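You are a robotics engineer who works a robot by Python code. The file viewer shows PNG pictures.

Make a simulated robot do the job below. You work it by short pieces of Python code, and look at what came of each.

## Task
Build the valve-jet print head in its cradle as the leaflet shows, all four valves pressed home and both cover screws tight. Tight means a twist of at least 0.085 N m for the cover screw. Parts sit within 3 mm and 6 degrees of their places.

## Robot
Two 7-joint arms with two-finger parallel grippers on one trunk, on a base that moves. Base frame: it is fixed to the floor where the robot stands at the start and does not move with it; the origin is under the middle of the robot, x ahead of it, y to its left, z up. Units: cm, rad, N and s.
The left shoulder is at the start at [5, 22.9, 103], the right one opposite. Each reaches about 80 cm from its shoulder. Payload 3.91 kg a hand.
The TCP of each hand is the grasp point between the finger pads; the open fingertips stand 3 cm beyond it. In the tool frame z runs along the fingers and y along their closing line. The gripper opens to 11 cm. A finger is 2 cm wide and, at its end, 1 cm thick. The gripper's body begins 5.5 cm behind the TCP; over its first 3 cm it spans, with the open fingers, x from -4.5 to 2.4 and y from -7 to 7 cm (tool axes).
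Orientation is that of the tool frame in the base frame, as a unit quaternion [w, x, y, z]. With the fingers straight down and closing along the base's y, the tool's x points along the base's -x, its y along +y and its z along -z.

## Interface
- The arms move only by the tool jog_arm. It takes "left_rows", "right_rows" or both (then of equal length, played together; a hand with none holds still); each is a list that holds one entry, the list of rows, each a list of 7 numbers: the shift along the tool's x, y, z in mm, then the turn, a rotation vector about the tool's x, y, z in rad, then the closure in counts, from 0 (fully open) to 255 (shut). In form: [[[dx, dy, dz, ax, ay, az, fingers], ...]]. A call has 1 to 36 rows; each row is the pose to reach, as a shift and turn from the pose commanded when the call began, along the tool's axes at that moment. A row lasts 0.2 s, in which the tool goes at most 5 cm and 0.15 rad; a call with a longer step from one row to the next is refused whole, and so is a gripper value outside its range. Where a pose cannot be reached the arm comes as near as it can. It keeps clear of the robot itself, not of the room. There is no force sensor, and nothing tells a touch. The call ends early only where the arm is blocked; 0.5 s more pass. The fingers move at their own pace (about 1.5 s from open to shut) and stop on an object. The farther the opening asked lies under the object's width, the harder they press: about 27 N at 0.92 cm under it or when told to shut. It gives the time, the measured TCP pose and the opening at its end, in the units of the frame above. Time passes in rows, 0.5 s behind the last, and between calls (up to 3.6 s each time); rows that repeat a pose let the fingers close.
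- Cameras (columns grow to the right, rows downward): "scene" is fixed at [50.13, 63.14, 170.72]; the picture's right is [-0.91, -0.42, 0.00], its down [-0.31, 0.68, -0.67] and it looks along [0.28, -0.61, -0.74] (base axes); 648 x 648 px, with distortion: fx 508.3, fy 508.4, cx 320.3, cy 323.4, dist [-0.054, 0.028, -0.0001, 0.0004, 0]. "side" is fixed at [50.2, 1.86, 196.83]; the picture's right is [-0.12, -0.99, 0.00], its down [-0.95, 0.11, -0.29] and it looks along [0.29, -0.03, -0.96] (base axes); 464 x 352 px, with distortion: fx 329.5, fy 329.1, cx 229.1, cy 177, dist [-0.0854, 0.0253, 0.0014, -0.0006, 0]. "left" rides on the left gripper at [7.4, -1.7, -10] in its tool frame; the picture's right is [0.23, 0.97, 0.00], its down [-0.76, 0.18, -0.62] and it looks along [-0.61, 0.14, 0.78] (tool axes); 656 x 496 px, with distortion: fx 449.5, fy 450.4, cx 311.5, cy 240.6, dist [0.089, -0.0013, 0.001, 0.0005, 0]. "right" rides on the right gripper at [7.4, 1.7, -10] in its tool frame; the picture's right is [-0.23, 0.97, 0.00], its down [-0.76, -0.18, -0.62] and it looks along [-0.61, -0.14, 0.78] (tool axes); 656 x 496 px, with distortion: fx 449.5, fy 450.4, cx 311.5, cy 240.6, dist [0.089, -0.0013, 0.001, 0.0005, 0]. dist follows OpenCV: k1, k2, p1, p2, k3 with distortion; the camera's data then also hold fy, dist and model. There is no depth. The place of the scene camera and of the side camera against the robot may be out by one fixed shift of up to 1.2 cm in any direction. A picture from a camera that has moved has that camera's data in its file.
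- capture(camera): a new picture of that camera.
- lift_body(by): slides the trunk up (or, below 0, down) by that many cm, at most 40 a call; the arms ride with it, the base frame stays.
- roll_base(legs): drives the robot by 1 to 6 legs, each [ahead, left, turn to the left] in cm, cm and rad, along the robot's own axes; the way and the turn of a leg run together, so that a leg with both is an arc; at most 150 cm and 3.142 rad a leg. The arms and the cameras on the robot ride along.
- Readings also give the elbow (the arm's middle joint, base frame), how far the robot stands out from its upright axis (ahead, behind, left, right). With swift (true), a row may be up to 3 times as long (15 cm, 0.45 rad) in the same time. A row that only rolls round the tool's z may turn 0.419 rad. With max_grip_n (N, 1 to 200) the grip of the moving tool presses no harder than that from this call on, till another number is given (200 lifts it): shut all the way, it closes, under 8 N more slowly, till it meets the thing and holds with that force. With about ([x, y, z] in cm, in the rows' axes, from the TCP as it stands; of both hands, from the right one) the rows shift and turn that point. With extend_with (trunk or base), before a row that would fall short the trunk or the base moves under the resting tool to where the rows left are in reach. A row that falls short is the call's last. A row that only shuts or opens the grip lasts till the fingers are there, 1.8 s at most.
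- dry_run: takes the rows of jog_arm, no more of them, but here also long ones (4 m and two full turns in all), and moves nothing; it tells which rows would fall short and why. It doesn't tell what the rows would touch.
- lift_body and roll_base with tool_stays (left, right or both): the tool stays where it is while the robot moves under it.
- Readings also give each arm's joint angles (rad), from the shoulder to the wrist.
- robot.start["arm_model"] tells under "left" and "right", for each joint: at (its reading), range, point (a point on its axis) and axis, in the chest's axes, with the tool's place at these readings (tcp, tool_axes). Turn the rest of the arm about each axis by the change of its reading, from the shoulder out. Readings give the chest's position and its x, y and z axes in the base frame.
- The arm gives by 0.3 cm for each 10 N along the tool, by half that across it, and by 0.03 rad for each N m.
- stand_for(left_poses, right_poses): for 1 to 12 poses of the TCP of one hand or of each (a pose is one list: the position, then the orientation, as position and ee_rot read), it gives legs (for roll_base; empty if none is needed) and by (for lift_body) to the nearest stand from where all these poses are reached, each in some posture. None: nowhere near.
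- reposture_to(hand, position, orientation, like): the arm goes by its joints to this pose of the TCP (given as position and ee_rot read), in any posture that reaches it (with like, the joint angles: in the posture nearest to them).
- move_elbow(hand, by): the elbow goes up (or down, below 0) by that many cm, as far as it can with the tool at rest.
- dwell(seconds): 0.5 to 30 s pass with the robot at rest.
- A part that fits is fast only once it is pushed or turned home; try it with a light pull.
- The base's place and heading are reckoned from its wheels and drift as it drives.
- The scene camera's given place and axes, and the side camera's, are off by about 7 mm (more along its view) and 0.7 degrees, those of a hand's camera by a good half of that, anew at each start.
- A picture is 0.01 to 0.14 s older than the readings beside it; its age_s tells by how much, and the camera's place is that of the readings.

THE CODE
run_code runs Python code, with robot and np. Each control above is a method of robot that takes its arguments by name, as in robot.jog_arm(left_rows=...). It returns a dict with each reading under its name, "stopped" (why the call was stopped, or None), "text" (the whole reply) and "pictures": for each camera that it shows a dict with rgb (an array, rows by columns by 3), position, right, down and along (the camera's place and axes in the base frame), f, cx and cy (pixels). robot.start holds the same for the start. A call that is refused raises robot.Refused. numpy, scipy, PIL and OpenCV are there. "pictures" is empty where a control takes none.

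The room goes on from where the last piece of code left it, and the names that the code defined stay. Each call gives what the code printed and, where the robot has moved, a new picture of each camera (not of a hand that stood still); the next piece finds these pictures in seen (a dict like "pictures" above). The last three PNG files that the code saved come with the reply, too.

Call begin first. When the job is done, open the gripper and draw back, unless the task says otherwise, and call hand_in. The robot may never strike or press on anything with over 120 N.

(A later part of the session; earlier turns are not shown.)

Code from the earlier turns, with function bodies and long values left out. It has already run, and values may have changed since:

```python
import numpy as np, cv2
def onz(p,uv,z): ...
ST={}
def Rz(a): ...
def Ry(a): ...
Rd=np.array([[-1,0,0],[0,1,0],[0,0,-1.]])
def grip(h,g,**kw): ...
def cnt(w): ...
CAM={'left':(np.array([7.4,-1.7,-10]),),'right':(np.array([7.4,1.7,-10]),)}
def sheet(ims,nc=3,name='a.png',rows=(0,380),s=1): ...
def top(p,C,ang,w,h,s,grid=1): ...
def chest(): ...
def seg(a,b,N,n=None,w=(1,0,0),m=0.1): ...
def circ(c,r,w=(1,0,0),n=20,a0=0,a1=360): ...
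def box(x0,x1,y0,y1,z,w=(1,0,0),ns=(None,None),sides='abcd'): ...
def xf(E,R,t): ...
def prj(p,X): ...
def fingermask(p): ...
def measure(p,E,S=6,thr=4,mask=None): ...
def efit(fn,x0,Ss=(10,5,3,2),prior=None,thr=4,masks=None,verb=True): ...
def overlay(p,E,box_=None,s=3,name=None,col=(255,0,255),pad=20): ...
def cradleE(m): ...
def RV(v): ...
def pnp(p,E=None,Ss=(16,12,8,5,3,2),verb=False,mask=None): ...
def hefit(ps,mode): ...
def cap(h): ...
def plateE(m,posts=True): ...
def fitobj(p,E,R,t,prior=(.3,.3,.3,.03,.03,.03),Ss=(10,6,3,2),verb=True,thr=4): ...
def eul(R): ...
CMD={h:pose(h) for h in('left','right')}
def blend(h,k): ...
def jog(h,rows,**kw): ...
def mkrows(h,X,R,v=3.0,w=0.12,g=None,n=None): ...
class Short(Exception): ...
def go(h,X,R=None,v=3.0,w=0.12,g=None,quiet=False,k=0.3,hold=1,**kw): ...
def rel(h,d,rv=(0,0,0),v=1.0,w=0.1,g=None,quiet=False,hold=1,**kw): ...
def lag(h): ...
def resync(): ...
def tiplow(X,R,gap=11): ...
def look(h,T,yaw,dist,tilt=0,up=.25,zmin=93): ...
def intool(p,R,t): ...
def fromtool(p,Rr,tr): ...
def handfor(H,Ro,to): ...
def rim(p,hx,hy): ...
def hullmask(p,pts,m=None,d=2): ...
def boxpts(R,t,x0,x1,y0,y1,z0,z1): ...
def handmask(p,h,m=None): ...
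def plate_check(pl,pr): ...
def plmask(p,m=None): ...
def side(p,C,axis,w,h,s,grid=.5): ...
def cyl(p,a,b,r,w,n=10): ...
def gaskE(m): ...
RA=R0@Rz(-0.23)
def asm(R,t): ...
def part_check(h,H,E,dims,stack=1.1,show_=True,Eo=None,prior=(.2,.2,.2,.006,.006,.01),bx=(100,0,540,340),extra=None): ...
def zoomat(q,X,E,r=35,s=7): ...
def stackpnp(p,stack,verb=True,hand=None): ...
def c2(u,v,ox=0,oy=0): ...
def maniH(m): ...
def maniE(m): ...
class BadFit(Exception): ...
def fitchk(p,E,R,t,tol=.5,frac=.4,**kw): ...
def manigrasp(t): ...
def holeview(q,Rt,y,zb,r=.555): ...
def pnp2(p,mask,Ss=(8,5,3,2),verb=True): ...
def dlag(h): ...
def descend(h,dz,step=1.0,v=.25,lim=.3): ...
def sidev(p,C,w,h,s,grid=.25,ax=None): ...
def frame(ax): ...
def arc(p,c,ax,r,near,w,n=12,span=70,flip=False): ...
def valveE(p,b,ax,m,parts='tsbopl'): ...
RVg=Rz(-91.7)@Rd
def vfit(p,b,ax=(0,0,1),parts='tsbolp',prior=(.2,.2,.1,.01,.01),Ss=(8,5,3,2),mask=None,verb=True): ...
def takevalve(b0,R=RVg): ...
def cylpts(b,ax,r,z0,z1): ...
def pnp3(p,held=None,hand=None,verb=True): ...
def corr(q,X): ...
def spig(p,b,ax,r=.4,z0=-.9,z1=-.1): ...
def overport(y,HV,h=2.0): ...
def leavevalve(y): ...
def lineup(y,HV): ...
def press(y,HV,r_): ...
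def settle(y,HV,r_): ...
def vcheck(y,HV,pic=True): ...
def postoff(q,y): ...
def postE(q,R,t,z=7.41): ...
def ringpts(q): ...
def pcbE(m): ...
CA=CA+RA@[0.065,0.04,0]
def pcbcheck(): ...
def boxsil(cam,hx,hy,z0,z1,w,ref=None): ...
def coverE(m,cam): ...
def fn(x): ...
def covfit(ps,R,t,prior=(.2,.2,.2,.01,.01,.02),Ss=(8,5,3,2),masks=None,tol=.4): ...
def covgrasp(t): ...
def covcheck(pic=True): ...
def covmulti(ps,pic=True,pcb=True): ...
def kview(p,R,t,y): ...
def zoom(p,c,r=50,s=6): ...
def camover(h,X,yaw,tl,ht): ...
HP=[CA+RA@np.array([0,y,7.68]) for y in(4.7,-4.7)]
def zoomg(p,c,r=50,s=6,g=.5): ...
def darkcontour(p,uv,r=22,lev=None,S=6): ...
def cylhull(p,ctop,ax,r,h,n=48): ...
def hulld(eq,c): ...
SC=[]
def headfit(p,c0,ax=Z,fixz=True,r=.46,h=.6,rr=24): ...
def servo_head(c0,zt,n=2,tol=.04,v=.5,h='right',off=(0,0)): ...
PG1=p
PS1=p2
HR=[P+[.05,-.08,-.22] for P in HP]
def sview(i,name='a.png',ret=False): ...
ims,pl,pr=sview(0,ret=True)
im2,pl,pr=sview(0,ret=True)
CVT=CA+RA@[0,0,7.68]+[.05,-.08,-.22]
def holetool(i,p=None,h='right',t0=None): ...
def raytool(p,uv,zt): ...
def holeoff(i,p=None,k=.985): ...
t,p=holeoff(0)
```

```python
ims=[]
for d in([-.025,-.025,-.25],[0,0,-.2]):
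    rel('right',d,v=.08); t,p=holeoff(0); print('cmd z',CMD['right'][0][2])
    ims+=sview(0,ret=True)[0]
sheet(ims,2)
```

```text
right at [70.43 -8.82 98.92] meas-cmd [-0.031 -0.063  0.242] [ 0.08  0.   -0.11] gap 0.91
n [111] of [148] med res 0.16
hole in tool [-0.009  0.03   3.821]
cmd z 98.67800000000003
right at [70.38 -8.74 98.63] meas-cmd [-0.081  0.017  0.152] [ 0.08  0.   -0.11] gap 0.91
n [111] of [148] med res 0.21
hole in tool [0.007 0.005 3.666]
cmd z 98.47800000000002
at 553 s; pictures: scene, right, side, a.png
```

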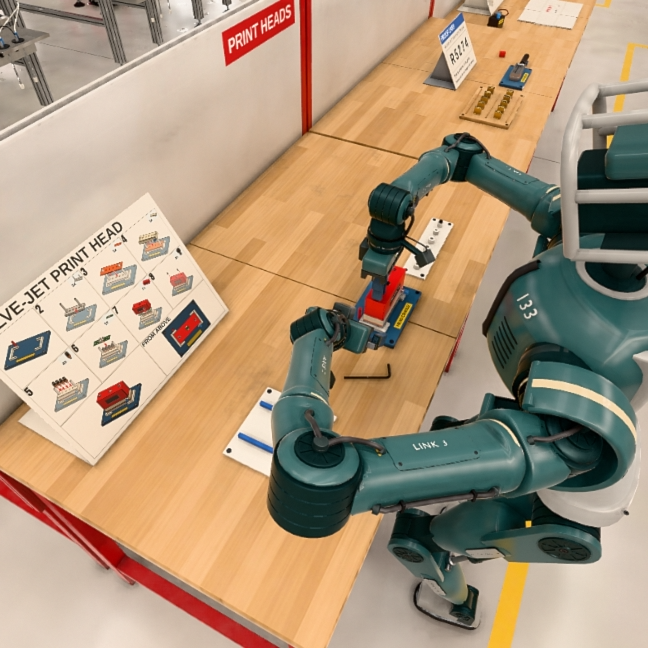

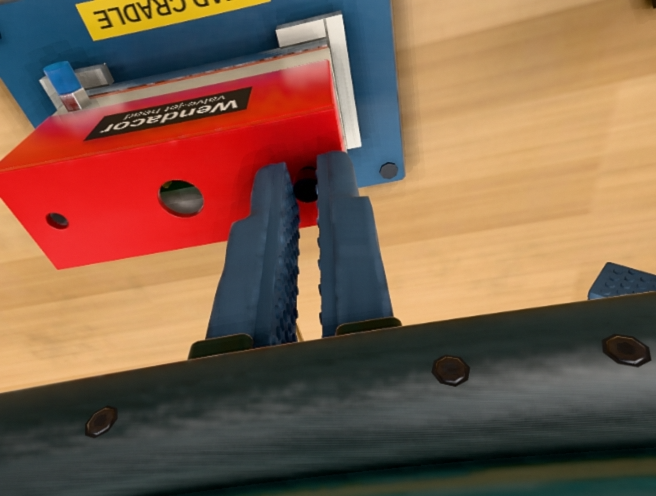

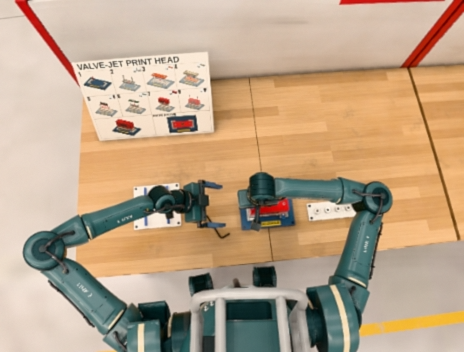

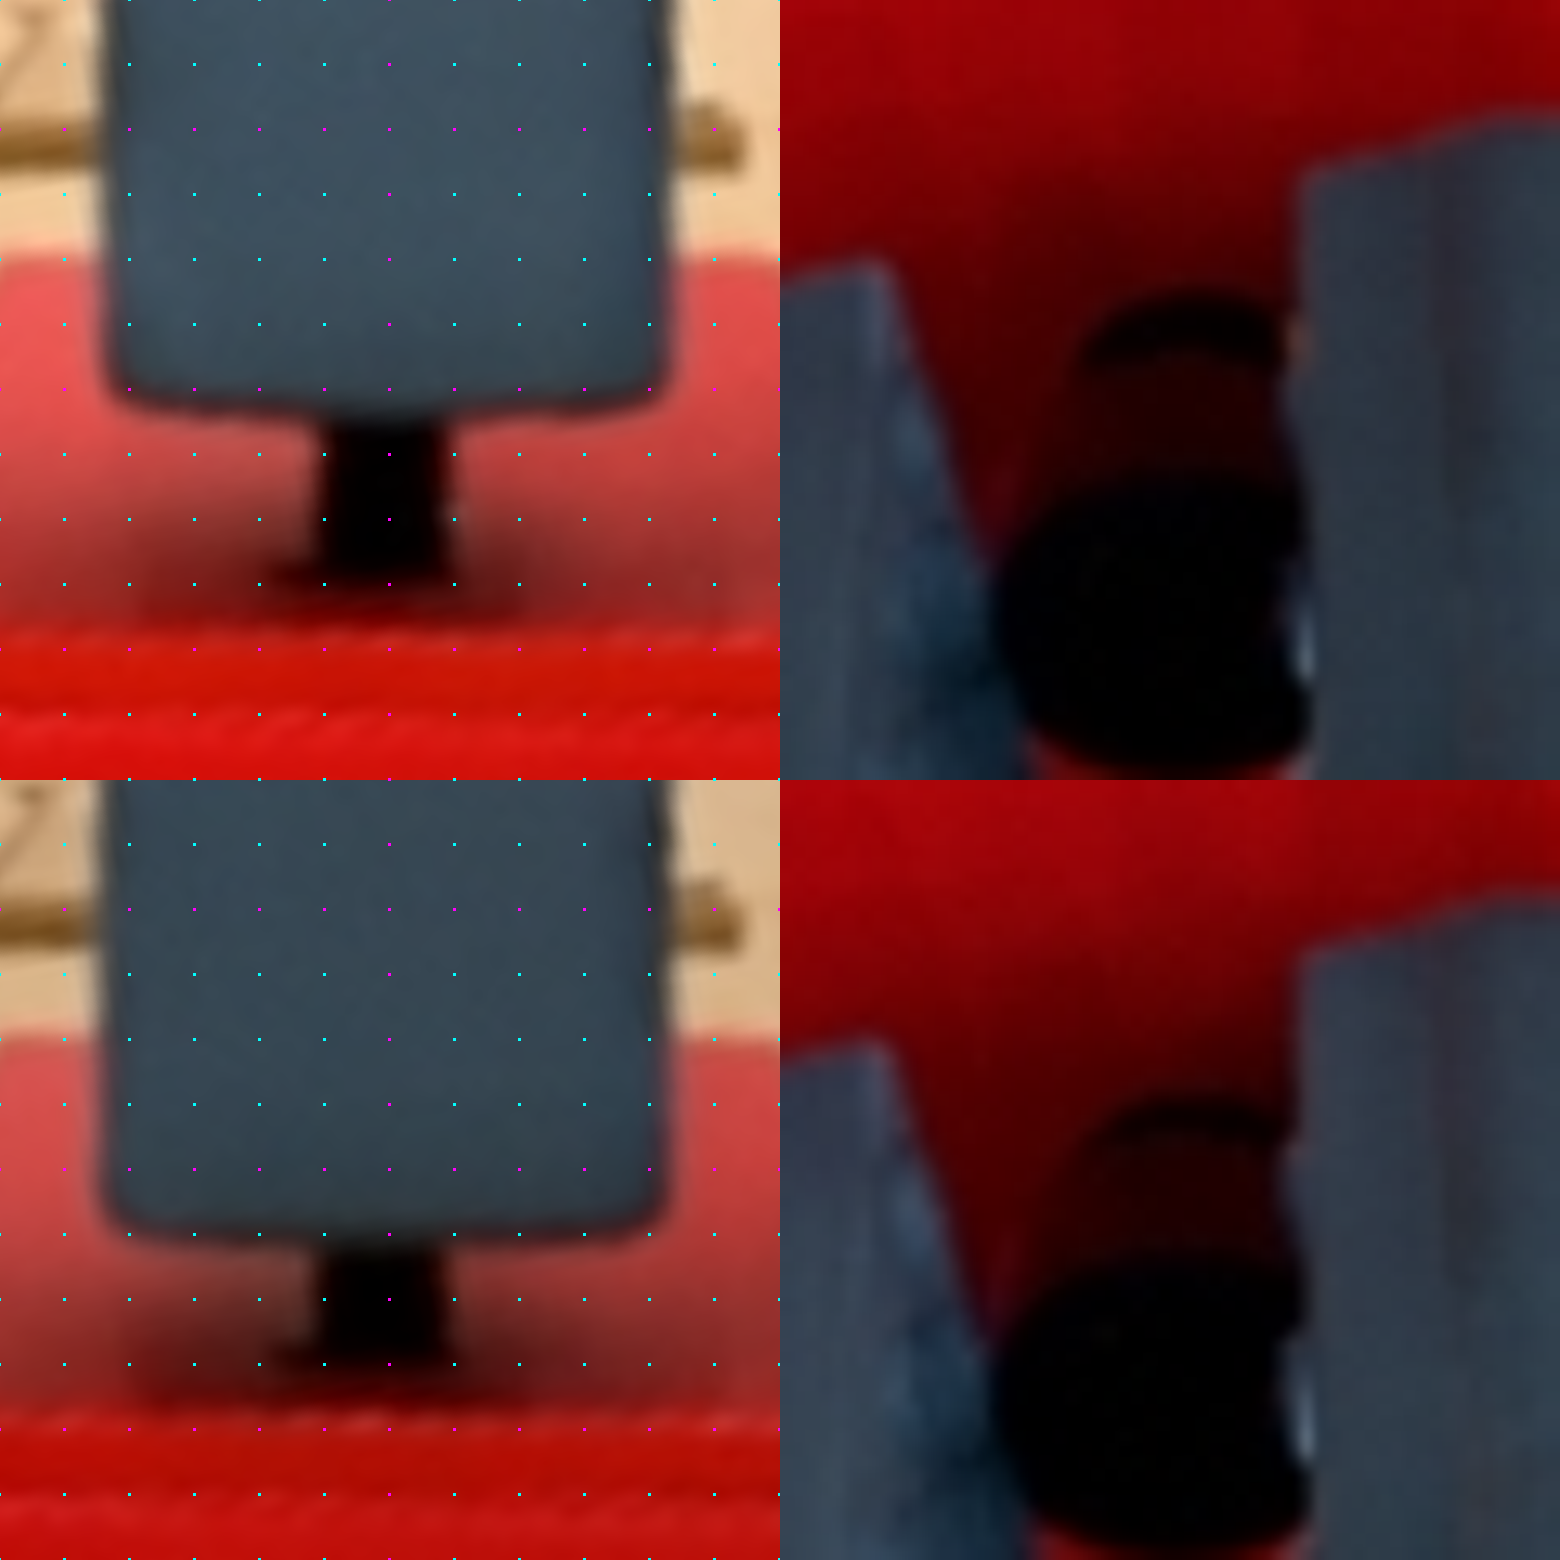

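```python
ims=[]; zp=t[2]
for i in range(3):
    rel('right',[0,0,-.13],v=.08,quiet=True); t,p=holeoff(0); print('cmd z',CMD['right'][0][2],dlag('right'))
    ims+=sview(0,ret=True)[0][:1]
sheet(ims,3)
```

```text
n [109] of [148] med res 0.20
hole in tool [0.002 0.004 3.679]
cmd z 98.34800000000003 [-0.081  0.017  0.282]
n [109] of [148] med res 0.22
hole in tool [0.005 0.007 3.676]
cmd z 98.21800000000003 [-0.081  0.017  0.402]
n [110] of [148] med res 0.20
hole in tool [0.    0.003 3.679]
cmd z 98.08800000000004 [-0.081  0.027  0.532]
at 555 s; pictures: scene, side
```

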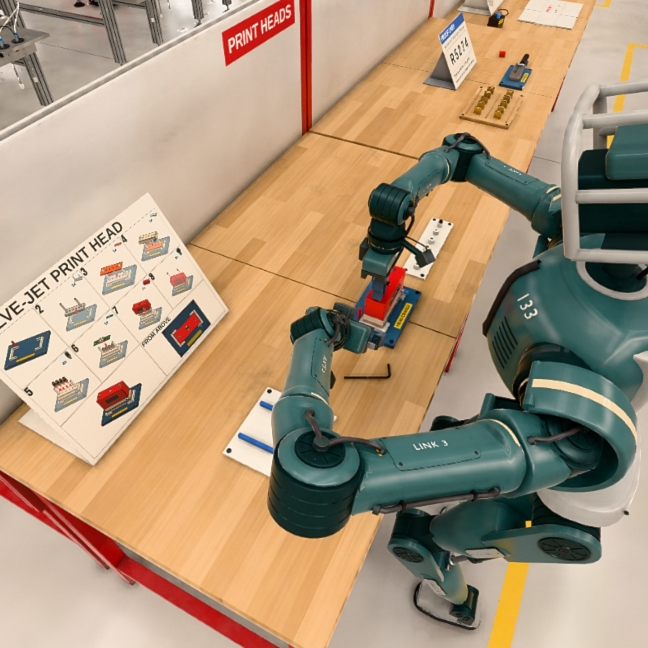

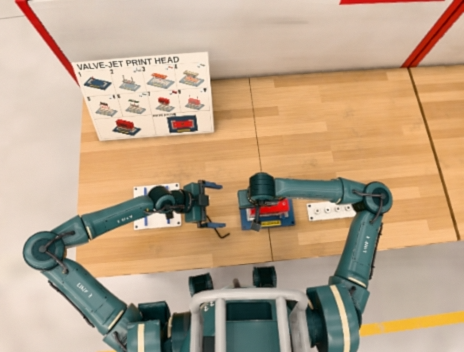

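```python
rel('right',[0,0,.30],v=.15,quiet=True); t,p=holeoff(0); print('cmd',CMD['right'][0],dlag('right'))
XS=CMD['right'][0].copy()
ims=sview(0,ret=True)[0]
go('right',XS,Rz(-90)@Rd,w=.1,k=0)
t,p=holeoff(0); print(dlag('right'))
ims+=sview(0,ret=True)[0]
sheet(ims,2)
```

```text
n [109] of [148] med res 0.19
hole in tool [0.019 0.01  3.644]
cmd [70.461 -8.757 98.388] [-0.081  0.017  0.232]
right [70.39 -8.73 98.6 ] rot [  0.081  -0.081 -90.   ] gap 0.91 q [ 1.534  0.574 -1.388  2.019 -1.525  1.731 -0.117] el [65.21, -37.73, 112.48]
n [46] of [148] med res 0.20
hole in tool [0.081 0.077 3.648]
[-0.071  0.027  0.212]
at 559 s; pictures: scene, right, side, a.png
```

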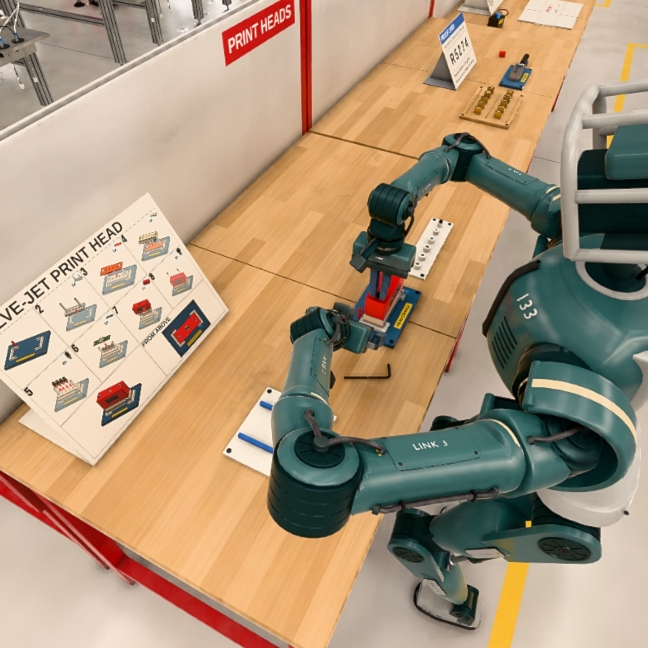

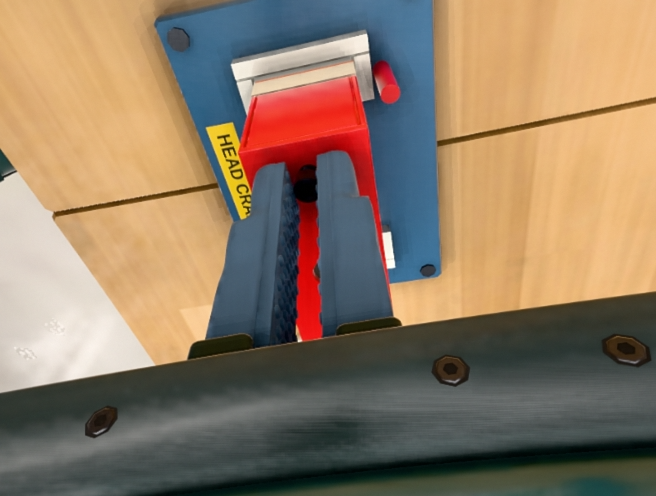

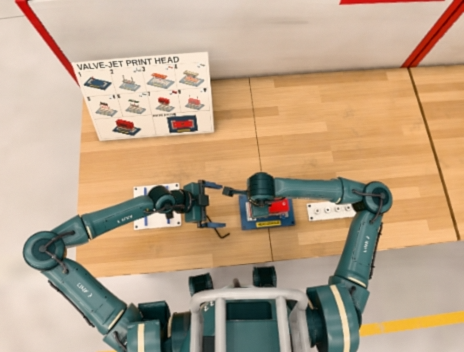

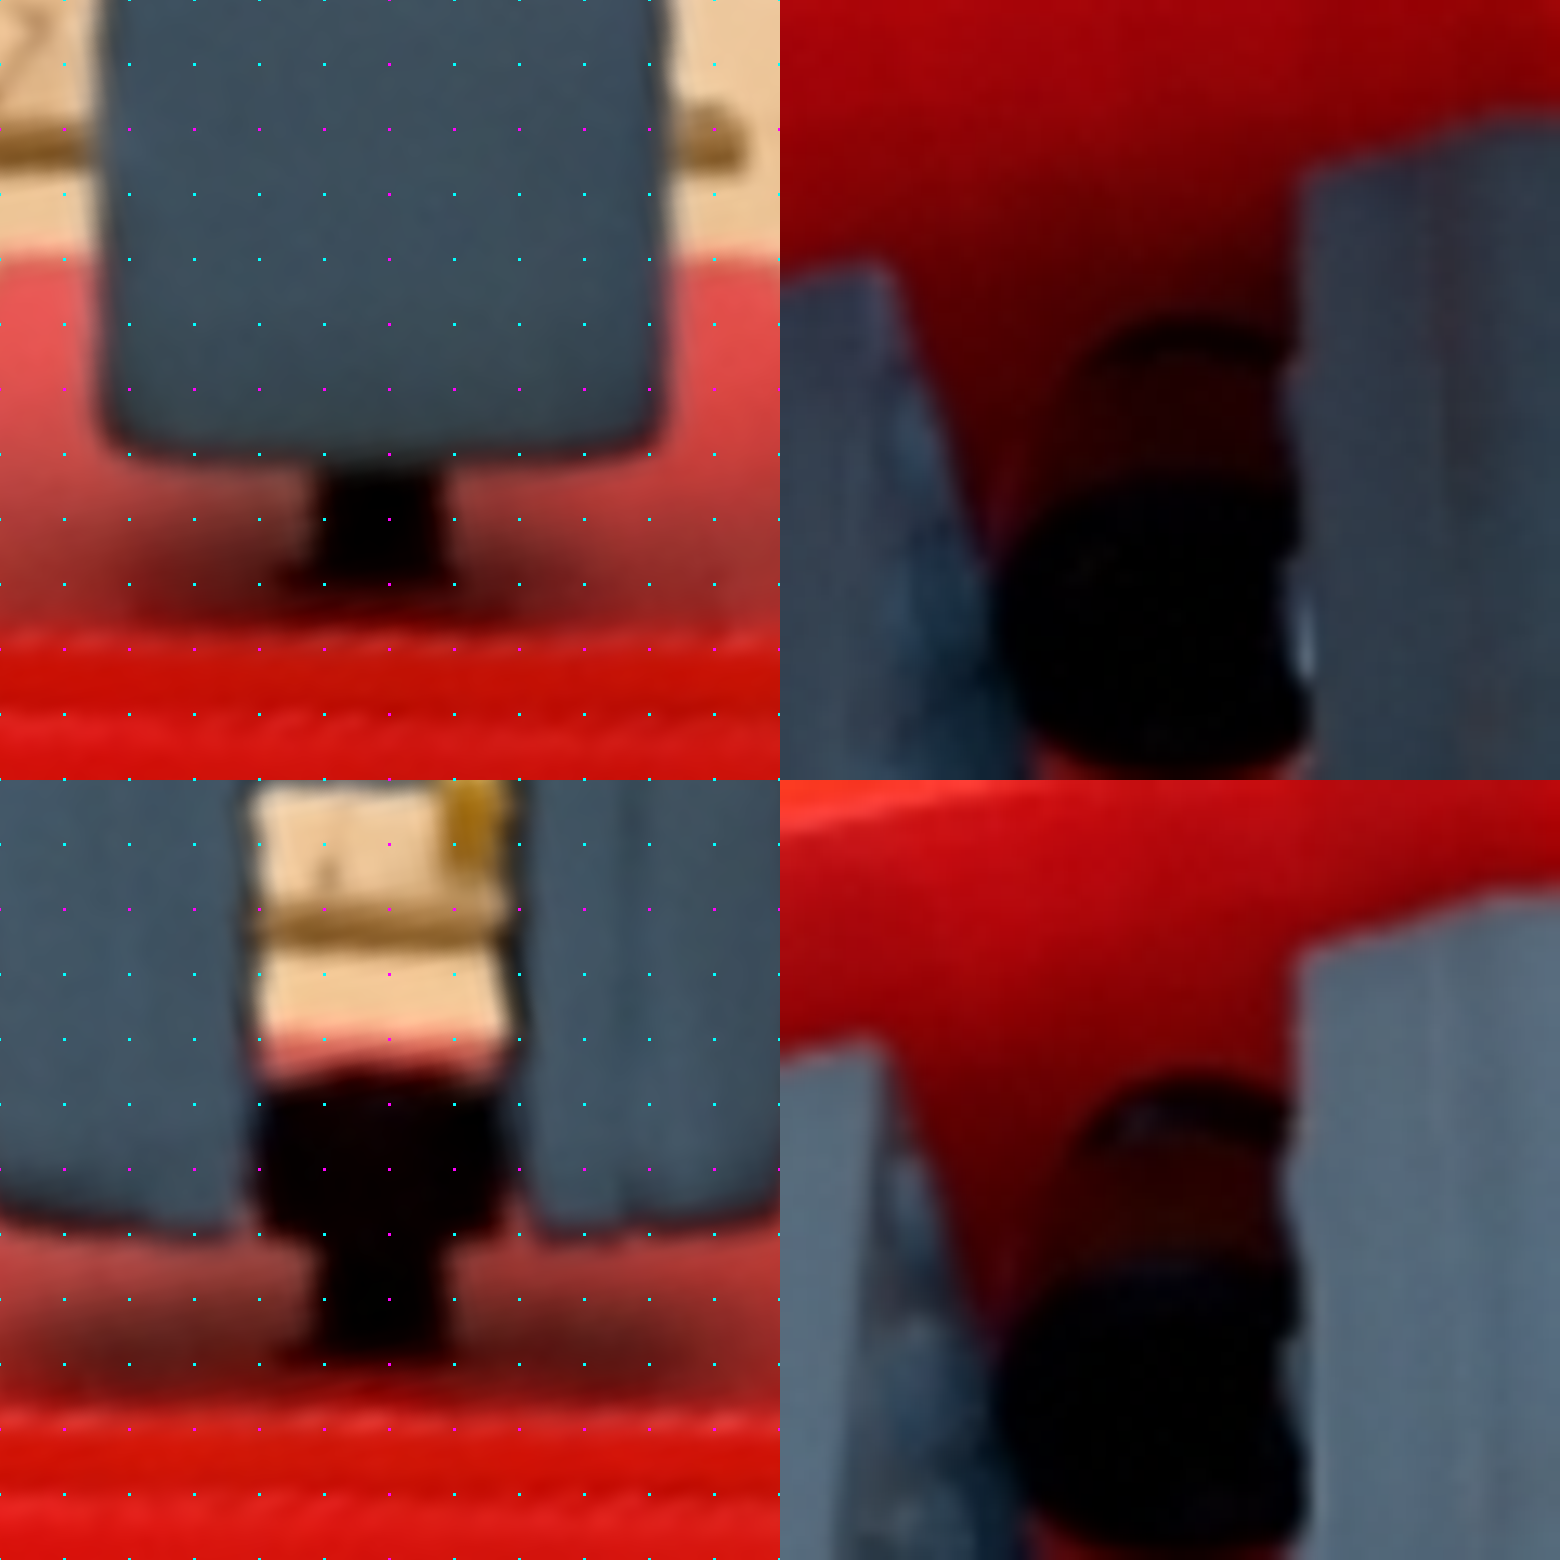

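```python
ims=ims[2:3]
go('right',XS,Rz(-180)@Rd,w=.14,k=0); t,p=holeoff(0); print(dlag('right'))
ims+=sview(0,ret=True)[0][:1]
go('right',XS,Rz(-262)@Rd,w=.14,k=0); print(dlag('right'))
ims+=sview(0,ret=True)[0][:1]
sheet(ims,3,s=.8)
```

```text
right [70.5  -8.78 98.46] rot [   0.115    0.229 -180.   ] gap 0.91 q [ 1.541  0.576 -1.395  2.025 -1.529  1.726  1.457] el [64.86, -37.88, 112.81]
n [109] of [148] med res 0.23
hole in tool [0.105 0.014 3.566]
[ 0.039 -0.023  0.072]
right [70.5  -8.79 98.43] rot [-0.162  0.011 97.865] gap 0.91 q [ 1.545  0.578 -1.4    2.025 -1.525  1.719  2.889] el [65.13, -38.01, 113.1]
[ 0.039 -0.033  0.042]
at 564 s; pictures: scene, right, side, a.png
```

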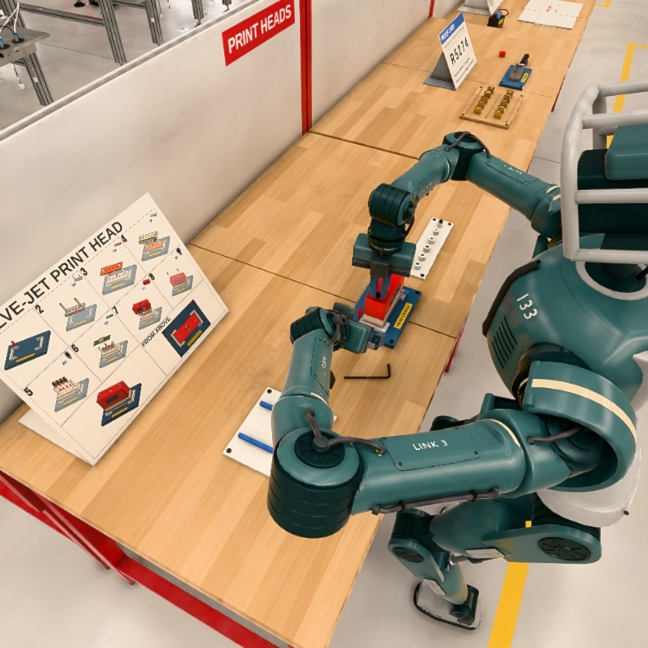

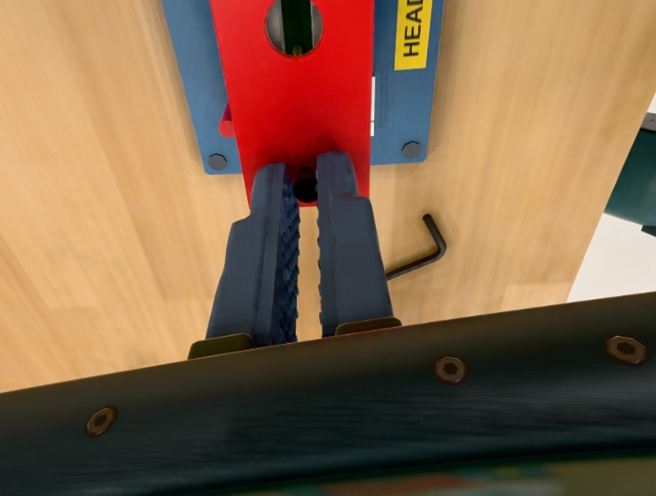

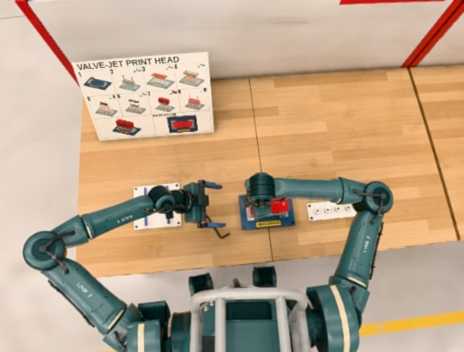

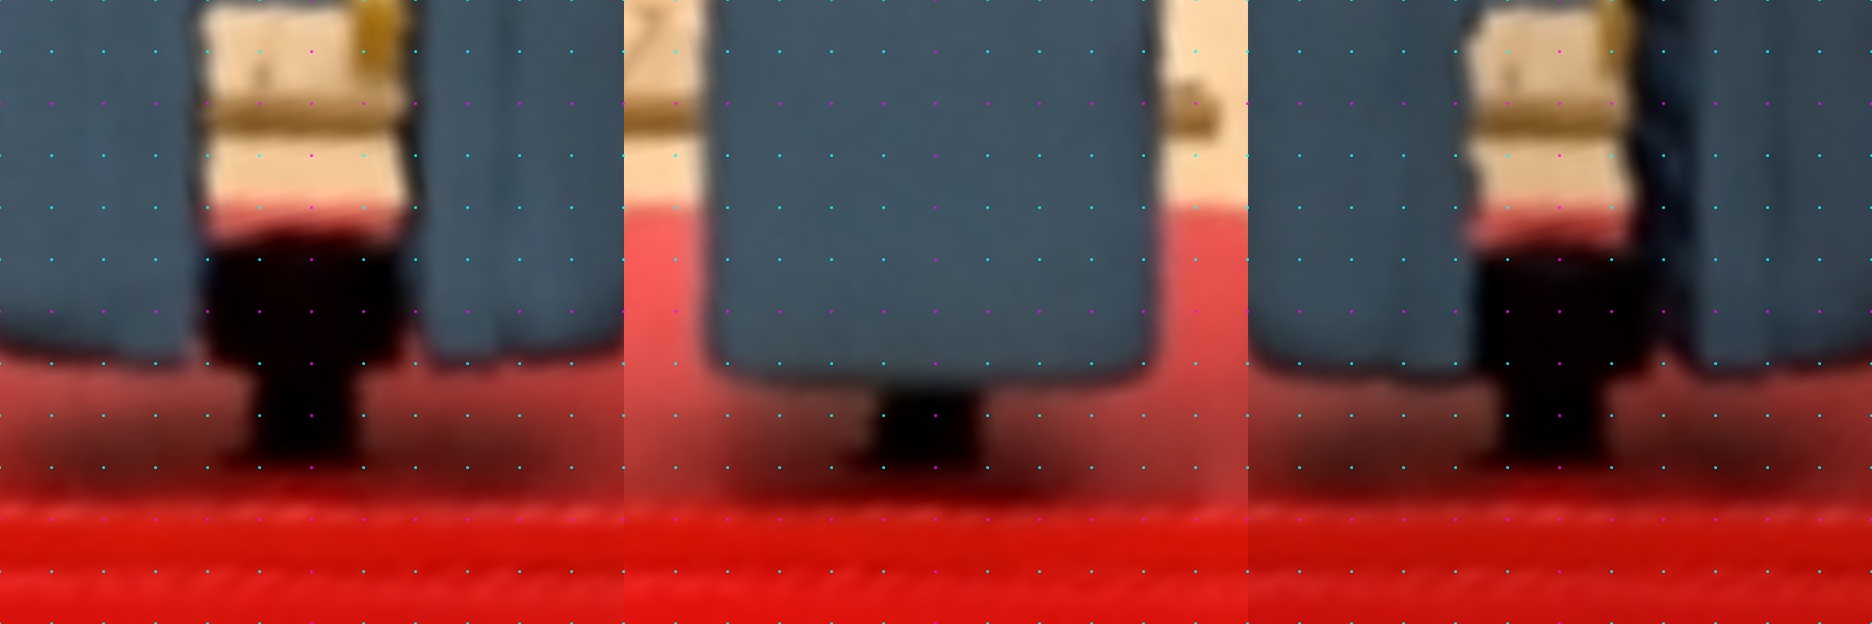

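```python
grip('right',cnt(2.2))
rel('right',[0,0,3.5],v=.6)
ims=sview(0,ret=True)[0][:1]
go('right',[70.4,-14,104],Rz(-180)@Rd,v=2,w=.14)
go('right',[68.5,-32,103],RVg,v=3,w=.14)
go('right',SC[1]+[0,0,8.0],RVg,v=3)
go('right',SC[1]+[0,0,5.0],RVg,v=1,g=cnt(2.6))
p,c=servo_head(SC[1],3.5,n=1)
ims.append(zoom(p,(307,172),60,6.5 and 6).resize((780,780)))
sheet(ims,2)
```

```text
right gap 2.19
right at [ 70.43  -8.69 101.88] meas-cmd [-0.031  0.067 -0.008] [-0.06 -0.25  0.19] gap 2.19
right [ 70.32 -13.97 103.98] rot [  -0.115   -0.114 -179.656] gap 2.19 q [ 1.693  0.74  -1.375  2.049 -1.358  1.772  1.339] el [62.28, -42.49, 116.48]
right [ 68.5  -31.96 102.96] rot [  0.242   0.085 -91.783] gap 2.19 q [ 1.536  1.311 -1.215  2.131 -1.405  1.841 -0.689] el [47.78, -52.09, 113.56]
right [ 67.62 -48.45  96.27] rot [  0.242   0.085 -91.945] gap 2.19 q [ 1.34   1.641 -1.285  1.876 -1.539  1.614 -1.292] el [37.85, -53.89, 113.87]
right [ 67.7  -48.73  93.19] rot [  0.002  -0.162 -91.621] gap 2.59 q [ 1.283  1.639 -1.332  1.873 -1.567  1.52  -1.299] el [37.8, -54.05, 113.74]
head [ 67.647 -48.651  88.15 ] 0.15 tool [0.144 0.001 4.996]
head [ 67.53  -48.686  88.15 ] 0.16 tool [-0.041 -0.043  3.619]
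at 577 s; pictures: scene, right, side, a.png
```

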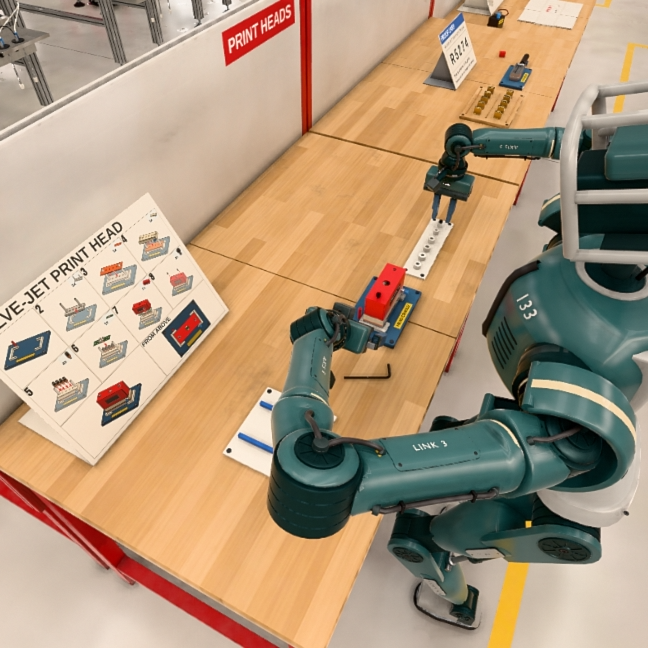

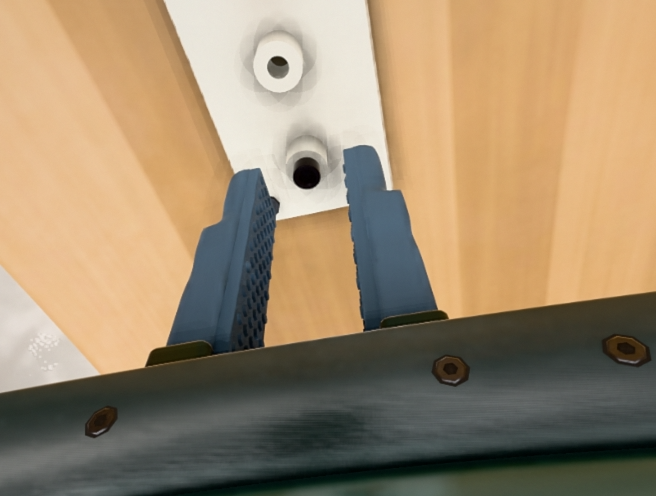

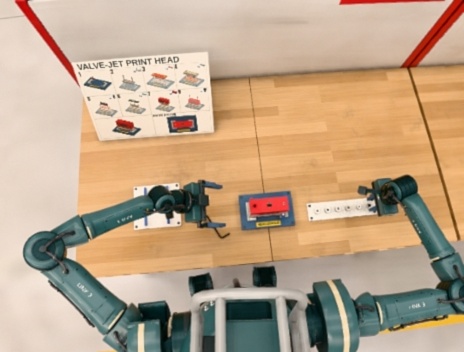

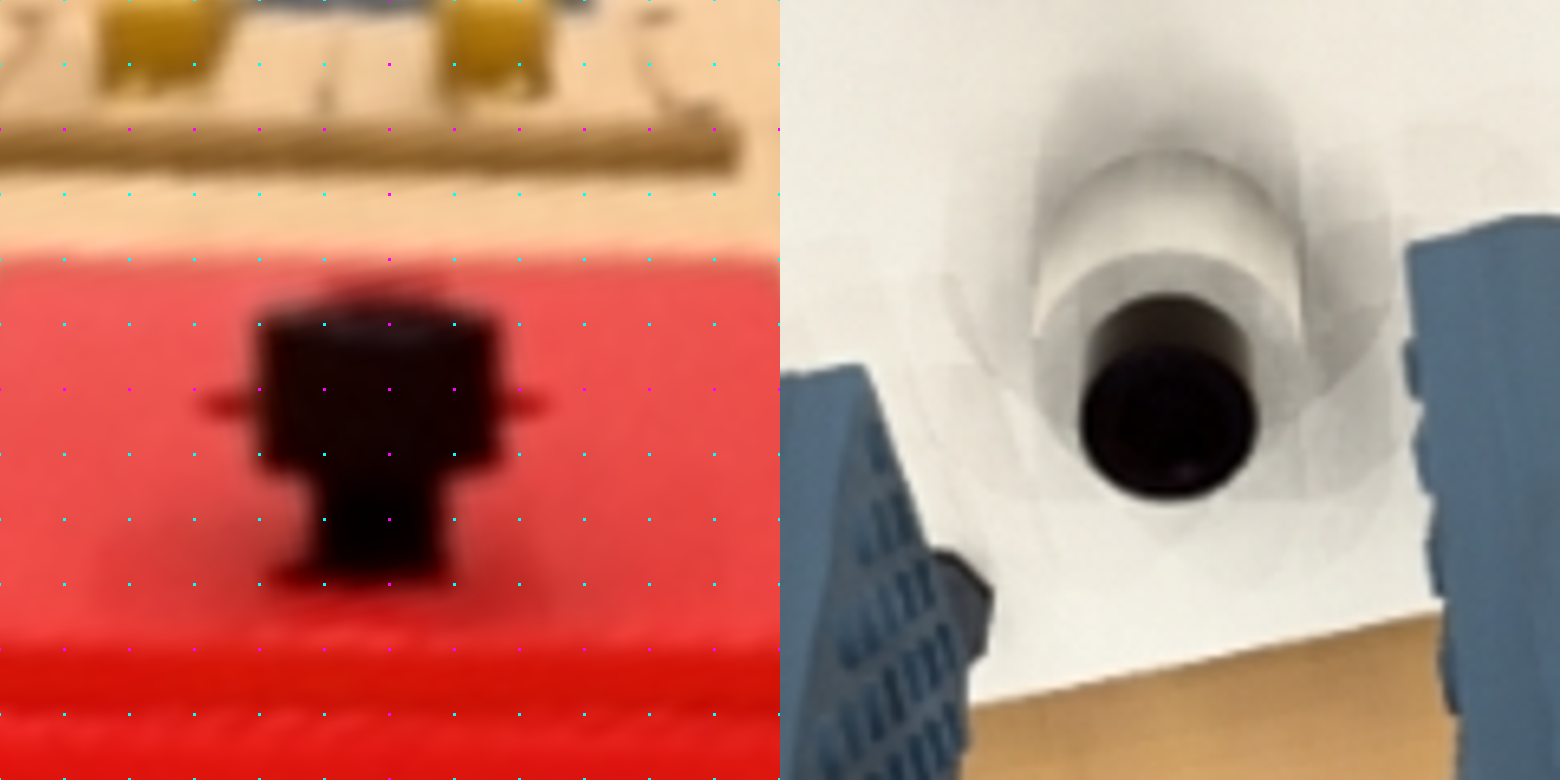

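```python
p,c=servo_head(c,2.70,n=1,v=.25,off=(0,0.01))
grip('right',cnt(1.9))
for i in range(3):
    grip('right',255,max_grip_n=12)
    if ST['right_finger_gap']<1.2: break
    grip('right',cnt(2.0)); rel('right',[0,0,0.1],v=.2)
p=cap('right')
sheet([zoom(q,(307,188),45,10) for q in(PG1,p)],2)
```

```text
head [ 67.53  -48.686  88.15 ] 0.13 tool [-0.04  -0.043  3.619]
head [ 67.537 -48.613  88.15 ] 0.17 tool [0.036 0.059 2.741]
right gap 1.9
right gap 0.89
at 580 s; pictures: scene, right, side, a.png
```

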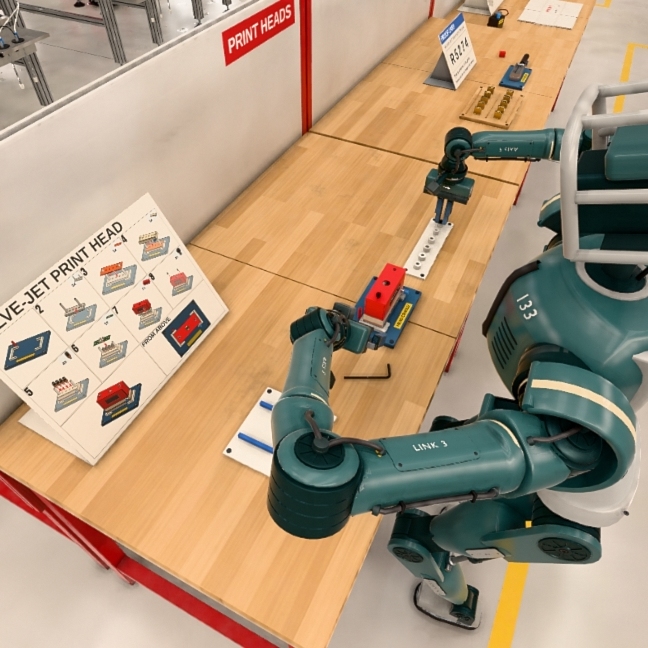

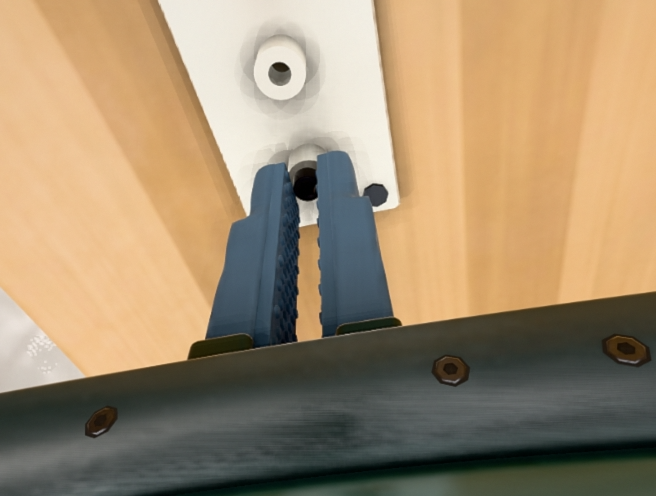

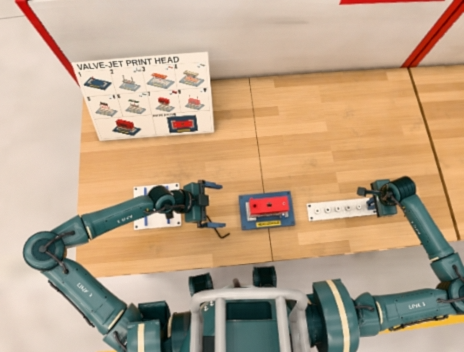

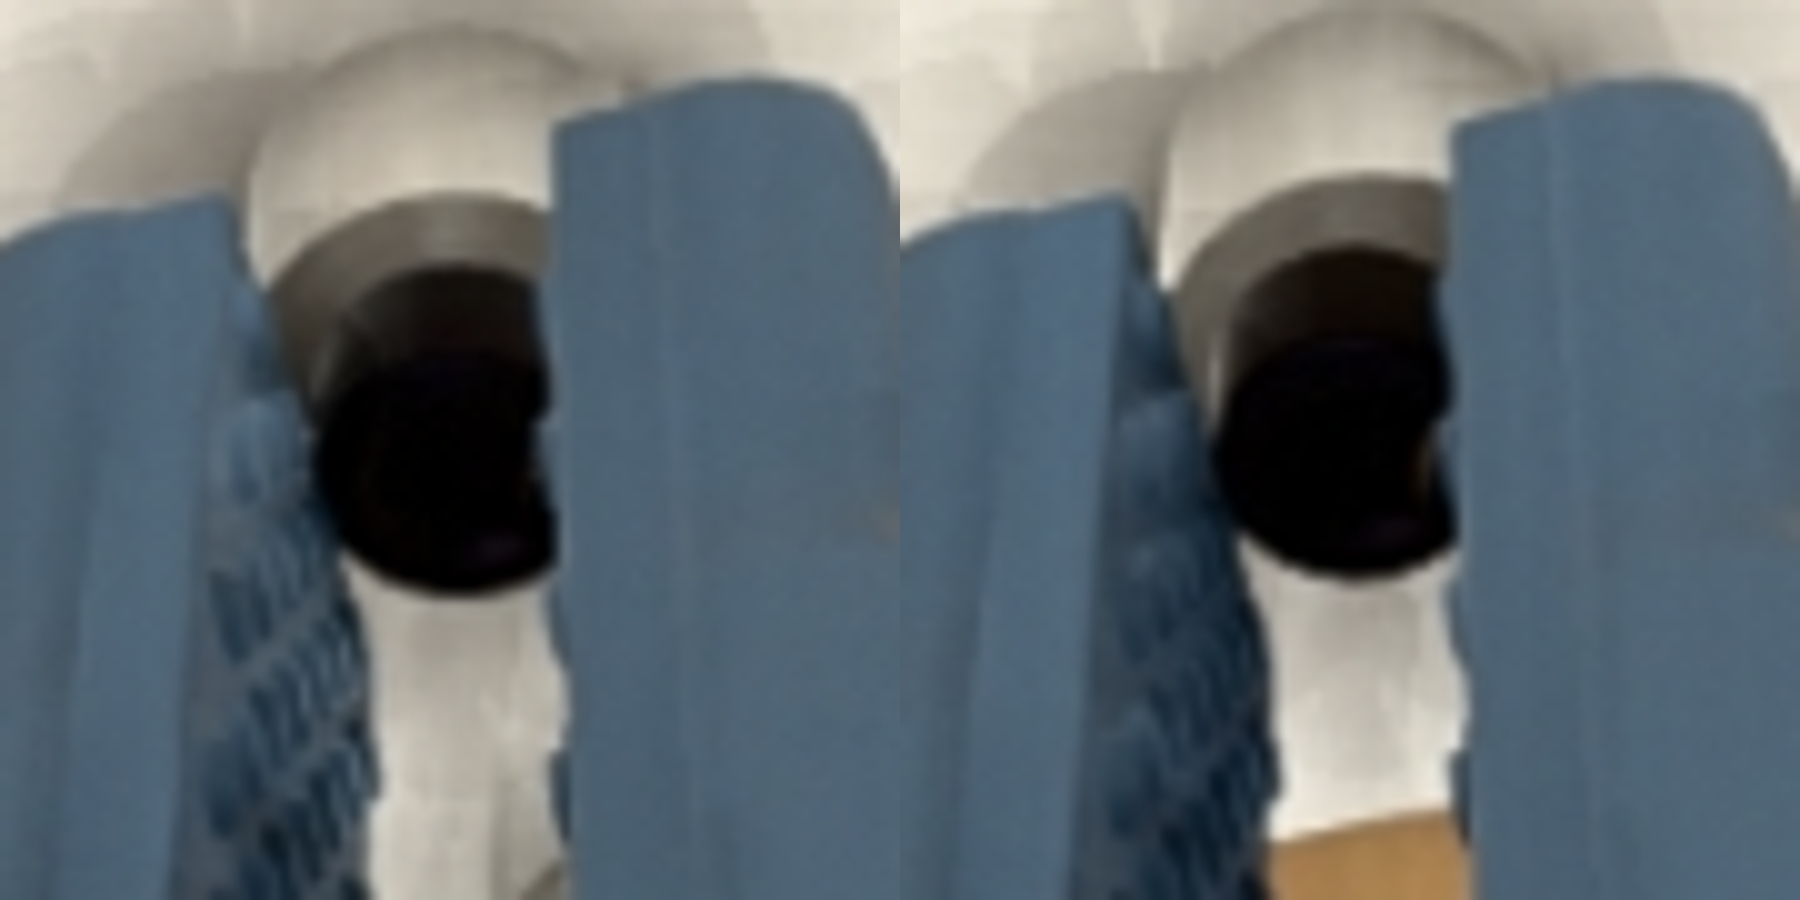

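```python
grip('right',255,max_grip_n=20)
rel('right',[0,0,.9],v=.2); rel('right',[0,0,2.5],v=.4); PS2=cap('right')
OBLt=(np.array([71.4,-1.5,99.3]),Rz(268)@Ry(-47)@Rd)
go('left',*OBLt,v=1.5)
go('right',[68,-42,103],RVg,v=2.5)
go('right',HR[1]+[0,-3,7.5],Rz(-90)@Rd,v=3)
ims=[]
for yw in(-90,0):
    go('right',HR[1]+[0,0,6.0],Rz(yw)@Rd,v=1.5,w=.14)
    pl=cap('left'); ims.append(sidev(pl,HP[1]+[0,0,1.6],3,4,200))
ims.append(zoom(PS2,(307,175),45,10).crop((150,50,750,850)))
sheet(ims,3)
t,p=holeoff(1)
```

```text
right gap 0.89
right at [ 67.46 -48.53  91.84] meas-cmd [-0.076  0.041  0.194] [-0.03 -0.08  0.06] gap 0.89
right at [ 67.47 -48.75  94.25] meas-cmd [-0.066 -0.179  0.104] [ 0.05 -0.16  0.06] gap 0.89
left [71.43 -1.59 99.27] rot [  0.016 -47.078 -91.862] gap 10.99 q [ 1.988  0.583 -2.086  2.016 -0.817  0.443  2.431] el [62.5, 38.77, 123.44]
right [ 68.05 -41.97 103.13] rot [  0.082  -0.08  -91.621] gap 0.89 q [ 1.408  1.517 -1.105  1.981 -1.457  1.85  -1.056] el [41.81, -53.57, 113.45]
right [ 70.26 -21.19 102.34] rot [ -0.243  -0.081 -90.   ] gap 0.89 q [ 1.436  0.935 -1.124  2.114 -1.459  1.904 -0.387] el [57.77, -46.82, 111.55]
right [ 70.23 -18.24 100.91] rot [ -0.162  -0.162 -90.   ] gap 0.89 q [ 1.417  0.85  -1.157  2.117 -1.501  1.88  -0.309] el [59.59, -44.81, 110.65]
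right [ 70.21 -18.27 100.9 ] rot [-0.    -0.115  0.229] gap 0.89 q [ 1.377  0.841 -1.11   2.121 -1.518  1.906 -1.88 ] el [59.71, -44.56, 109.71]
n [116] of [148] med res 0.19
hole in tool [-0.025  0.154  5.838]
at 592 s; pictures: scene, right, left, side, a.png
```

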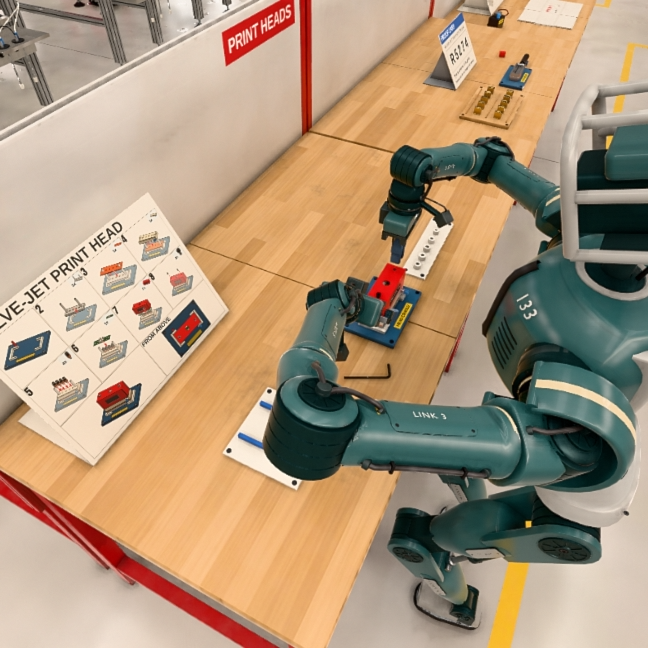

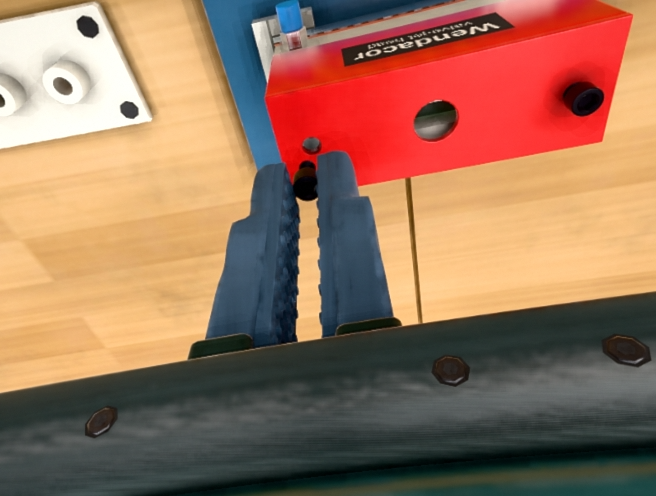

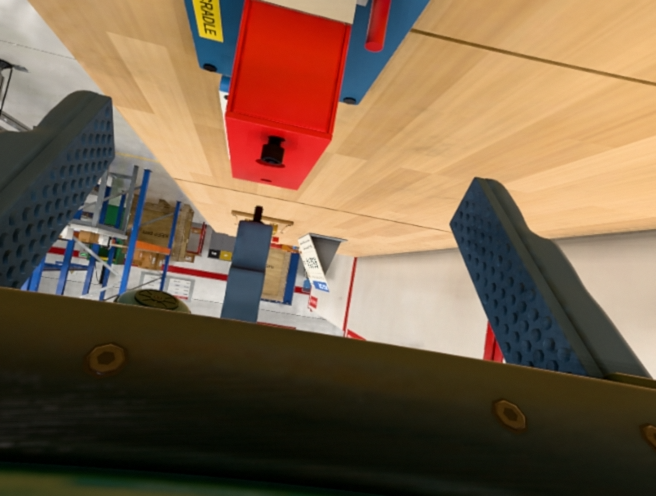

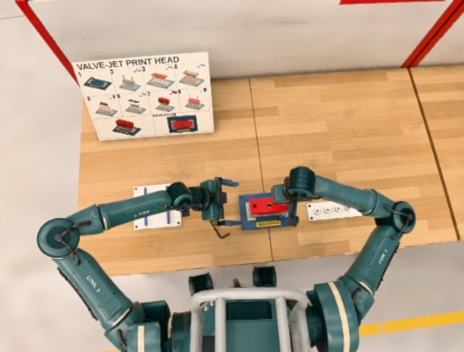

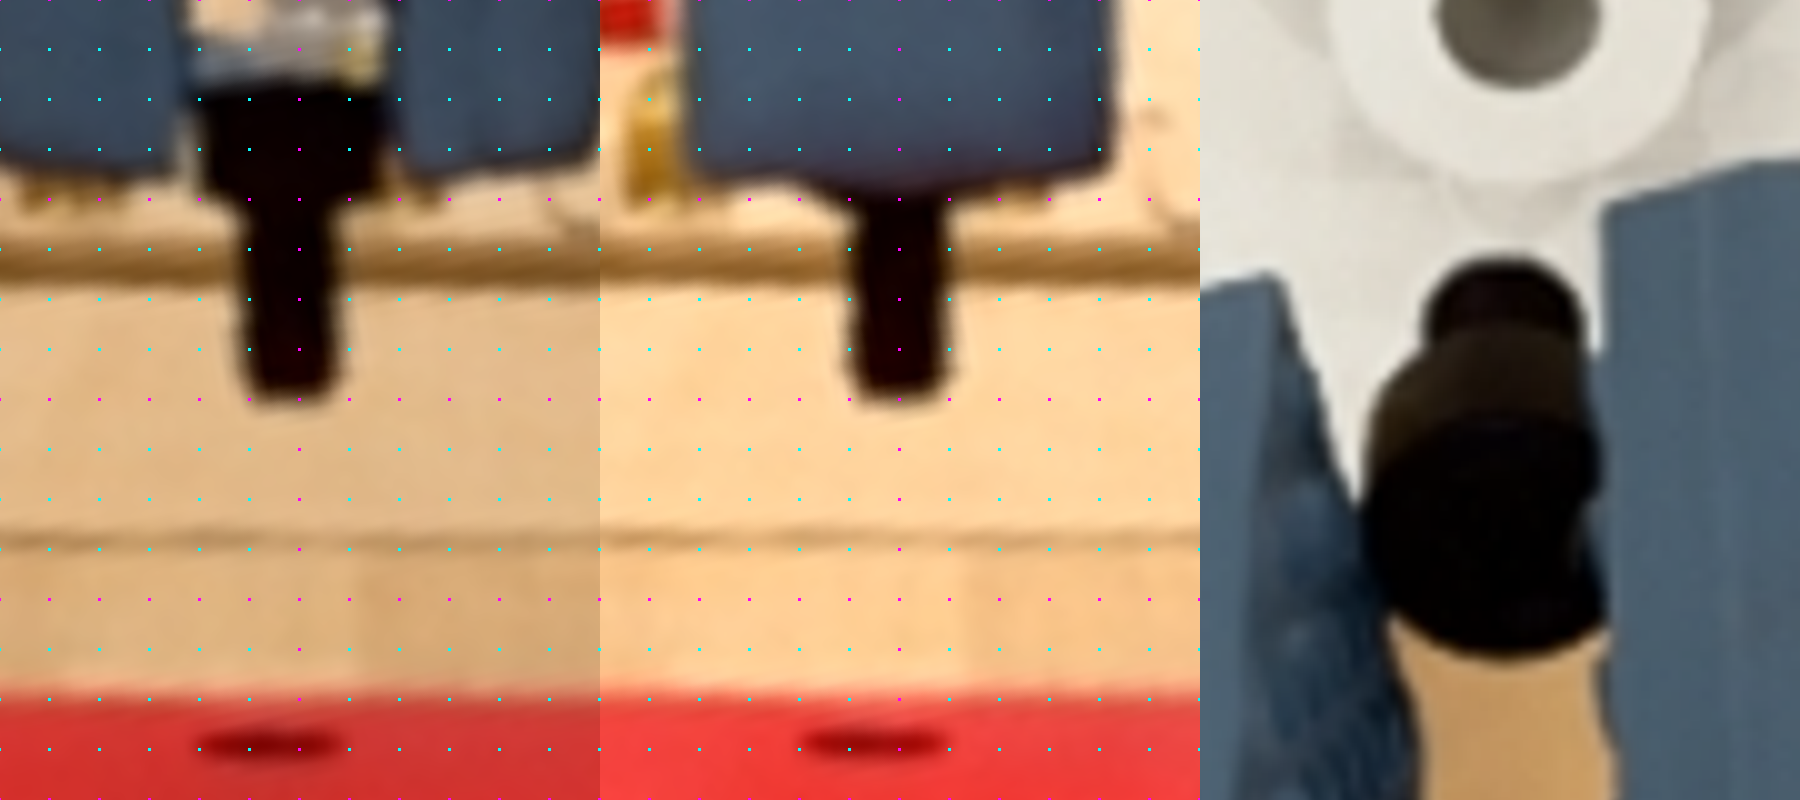

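```python
rel('right',[.09,.12,-1.35],v=.4)
t,p=holeoff(1)
pl,pr=sview(1)
```

```text
right at [ 70.28 -18.1   99.32] meas-cmd [-0.046  0.002 -0.181] [ 0.   -0.19  0.05] gap 0.89
n [111] of [148] med res 0.20
hole in tool [0.144 0.025 4.462]
at 594 s; pictures: scene, right, side, a.png
```

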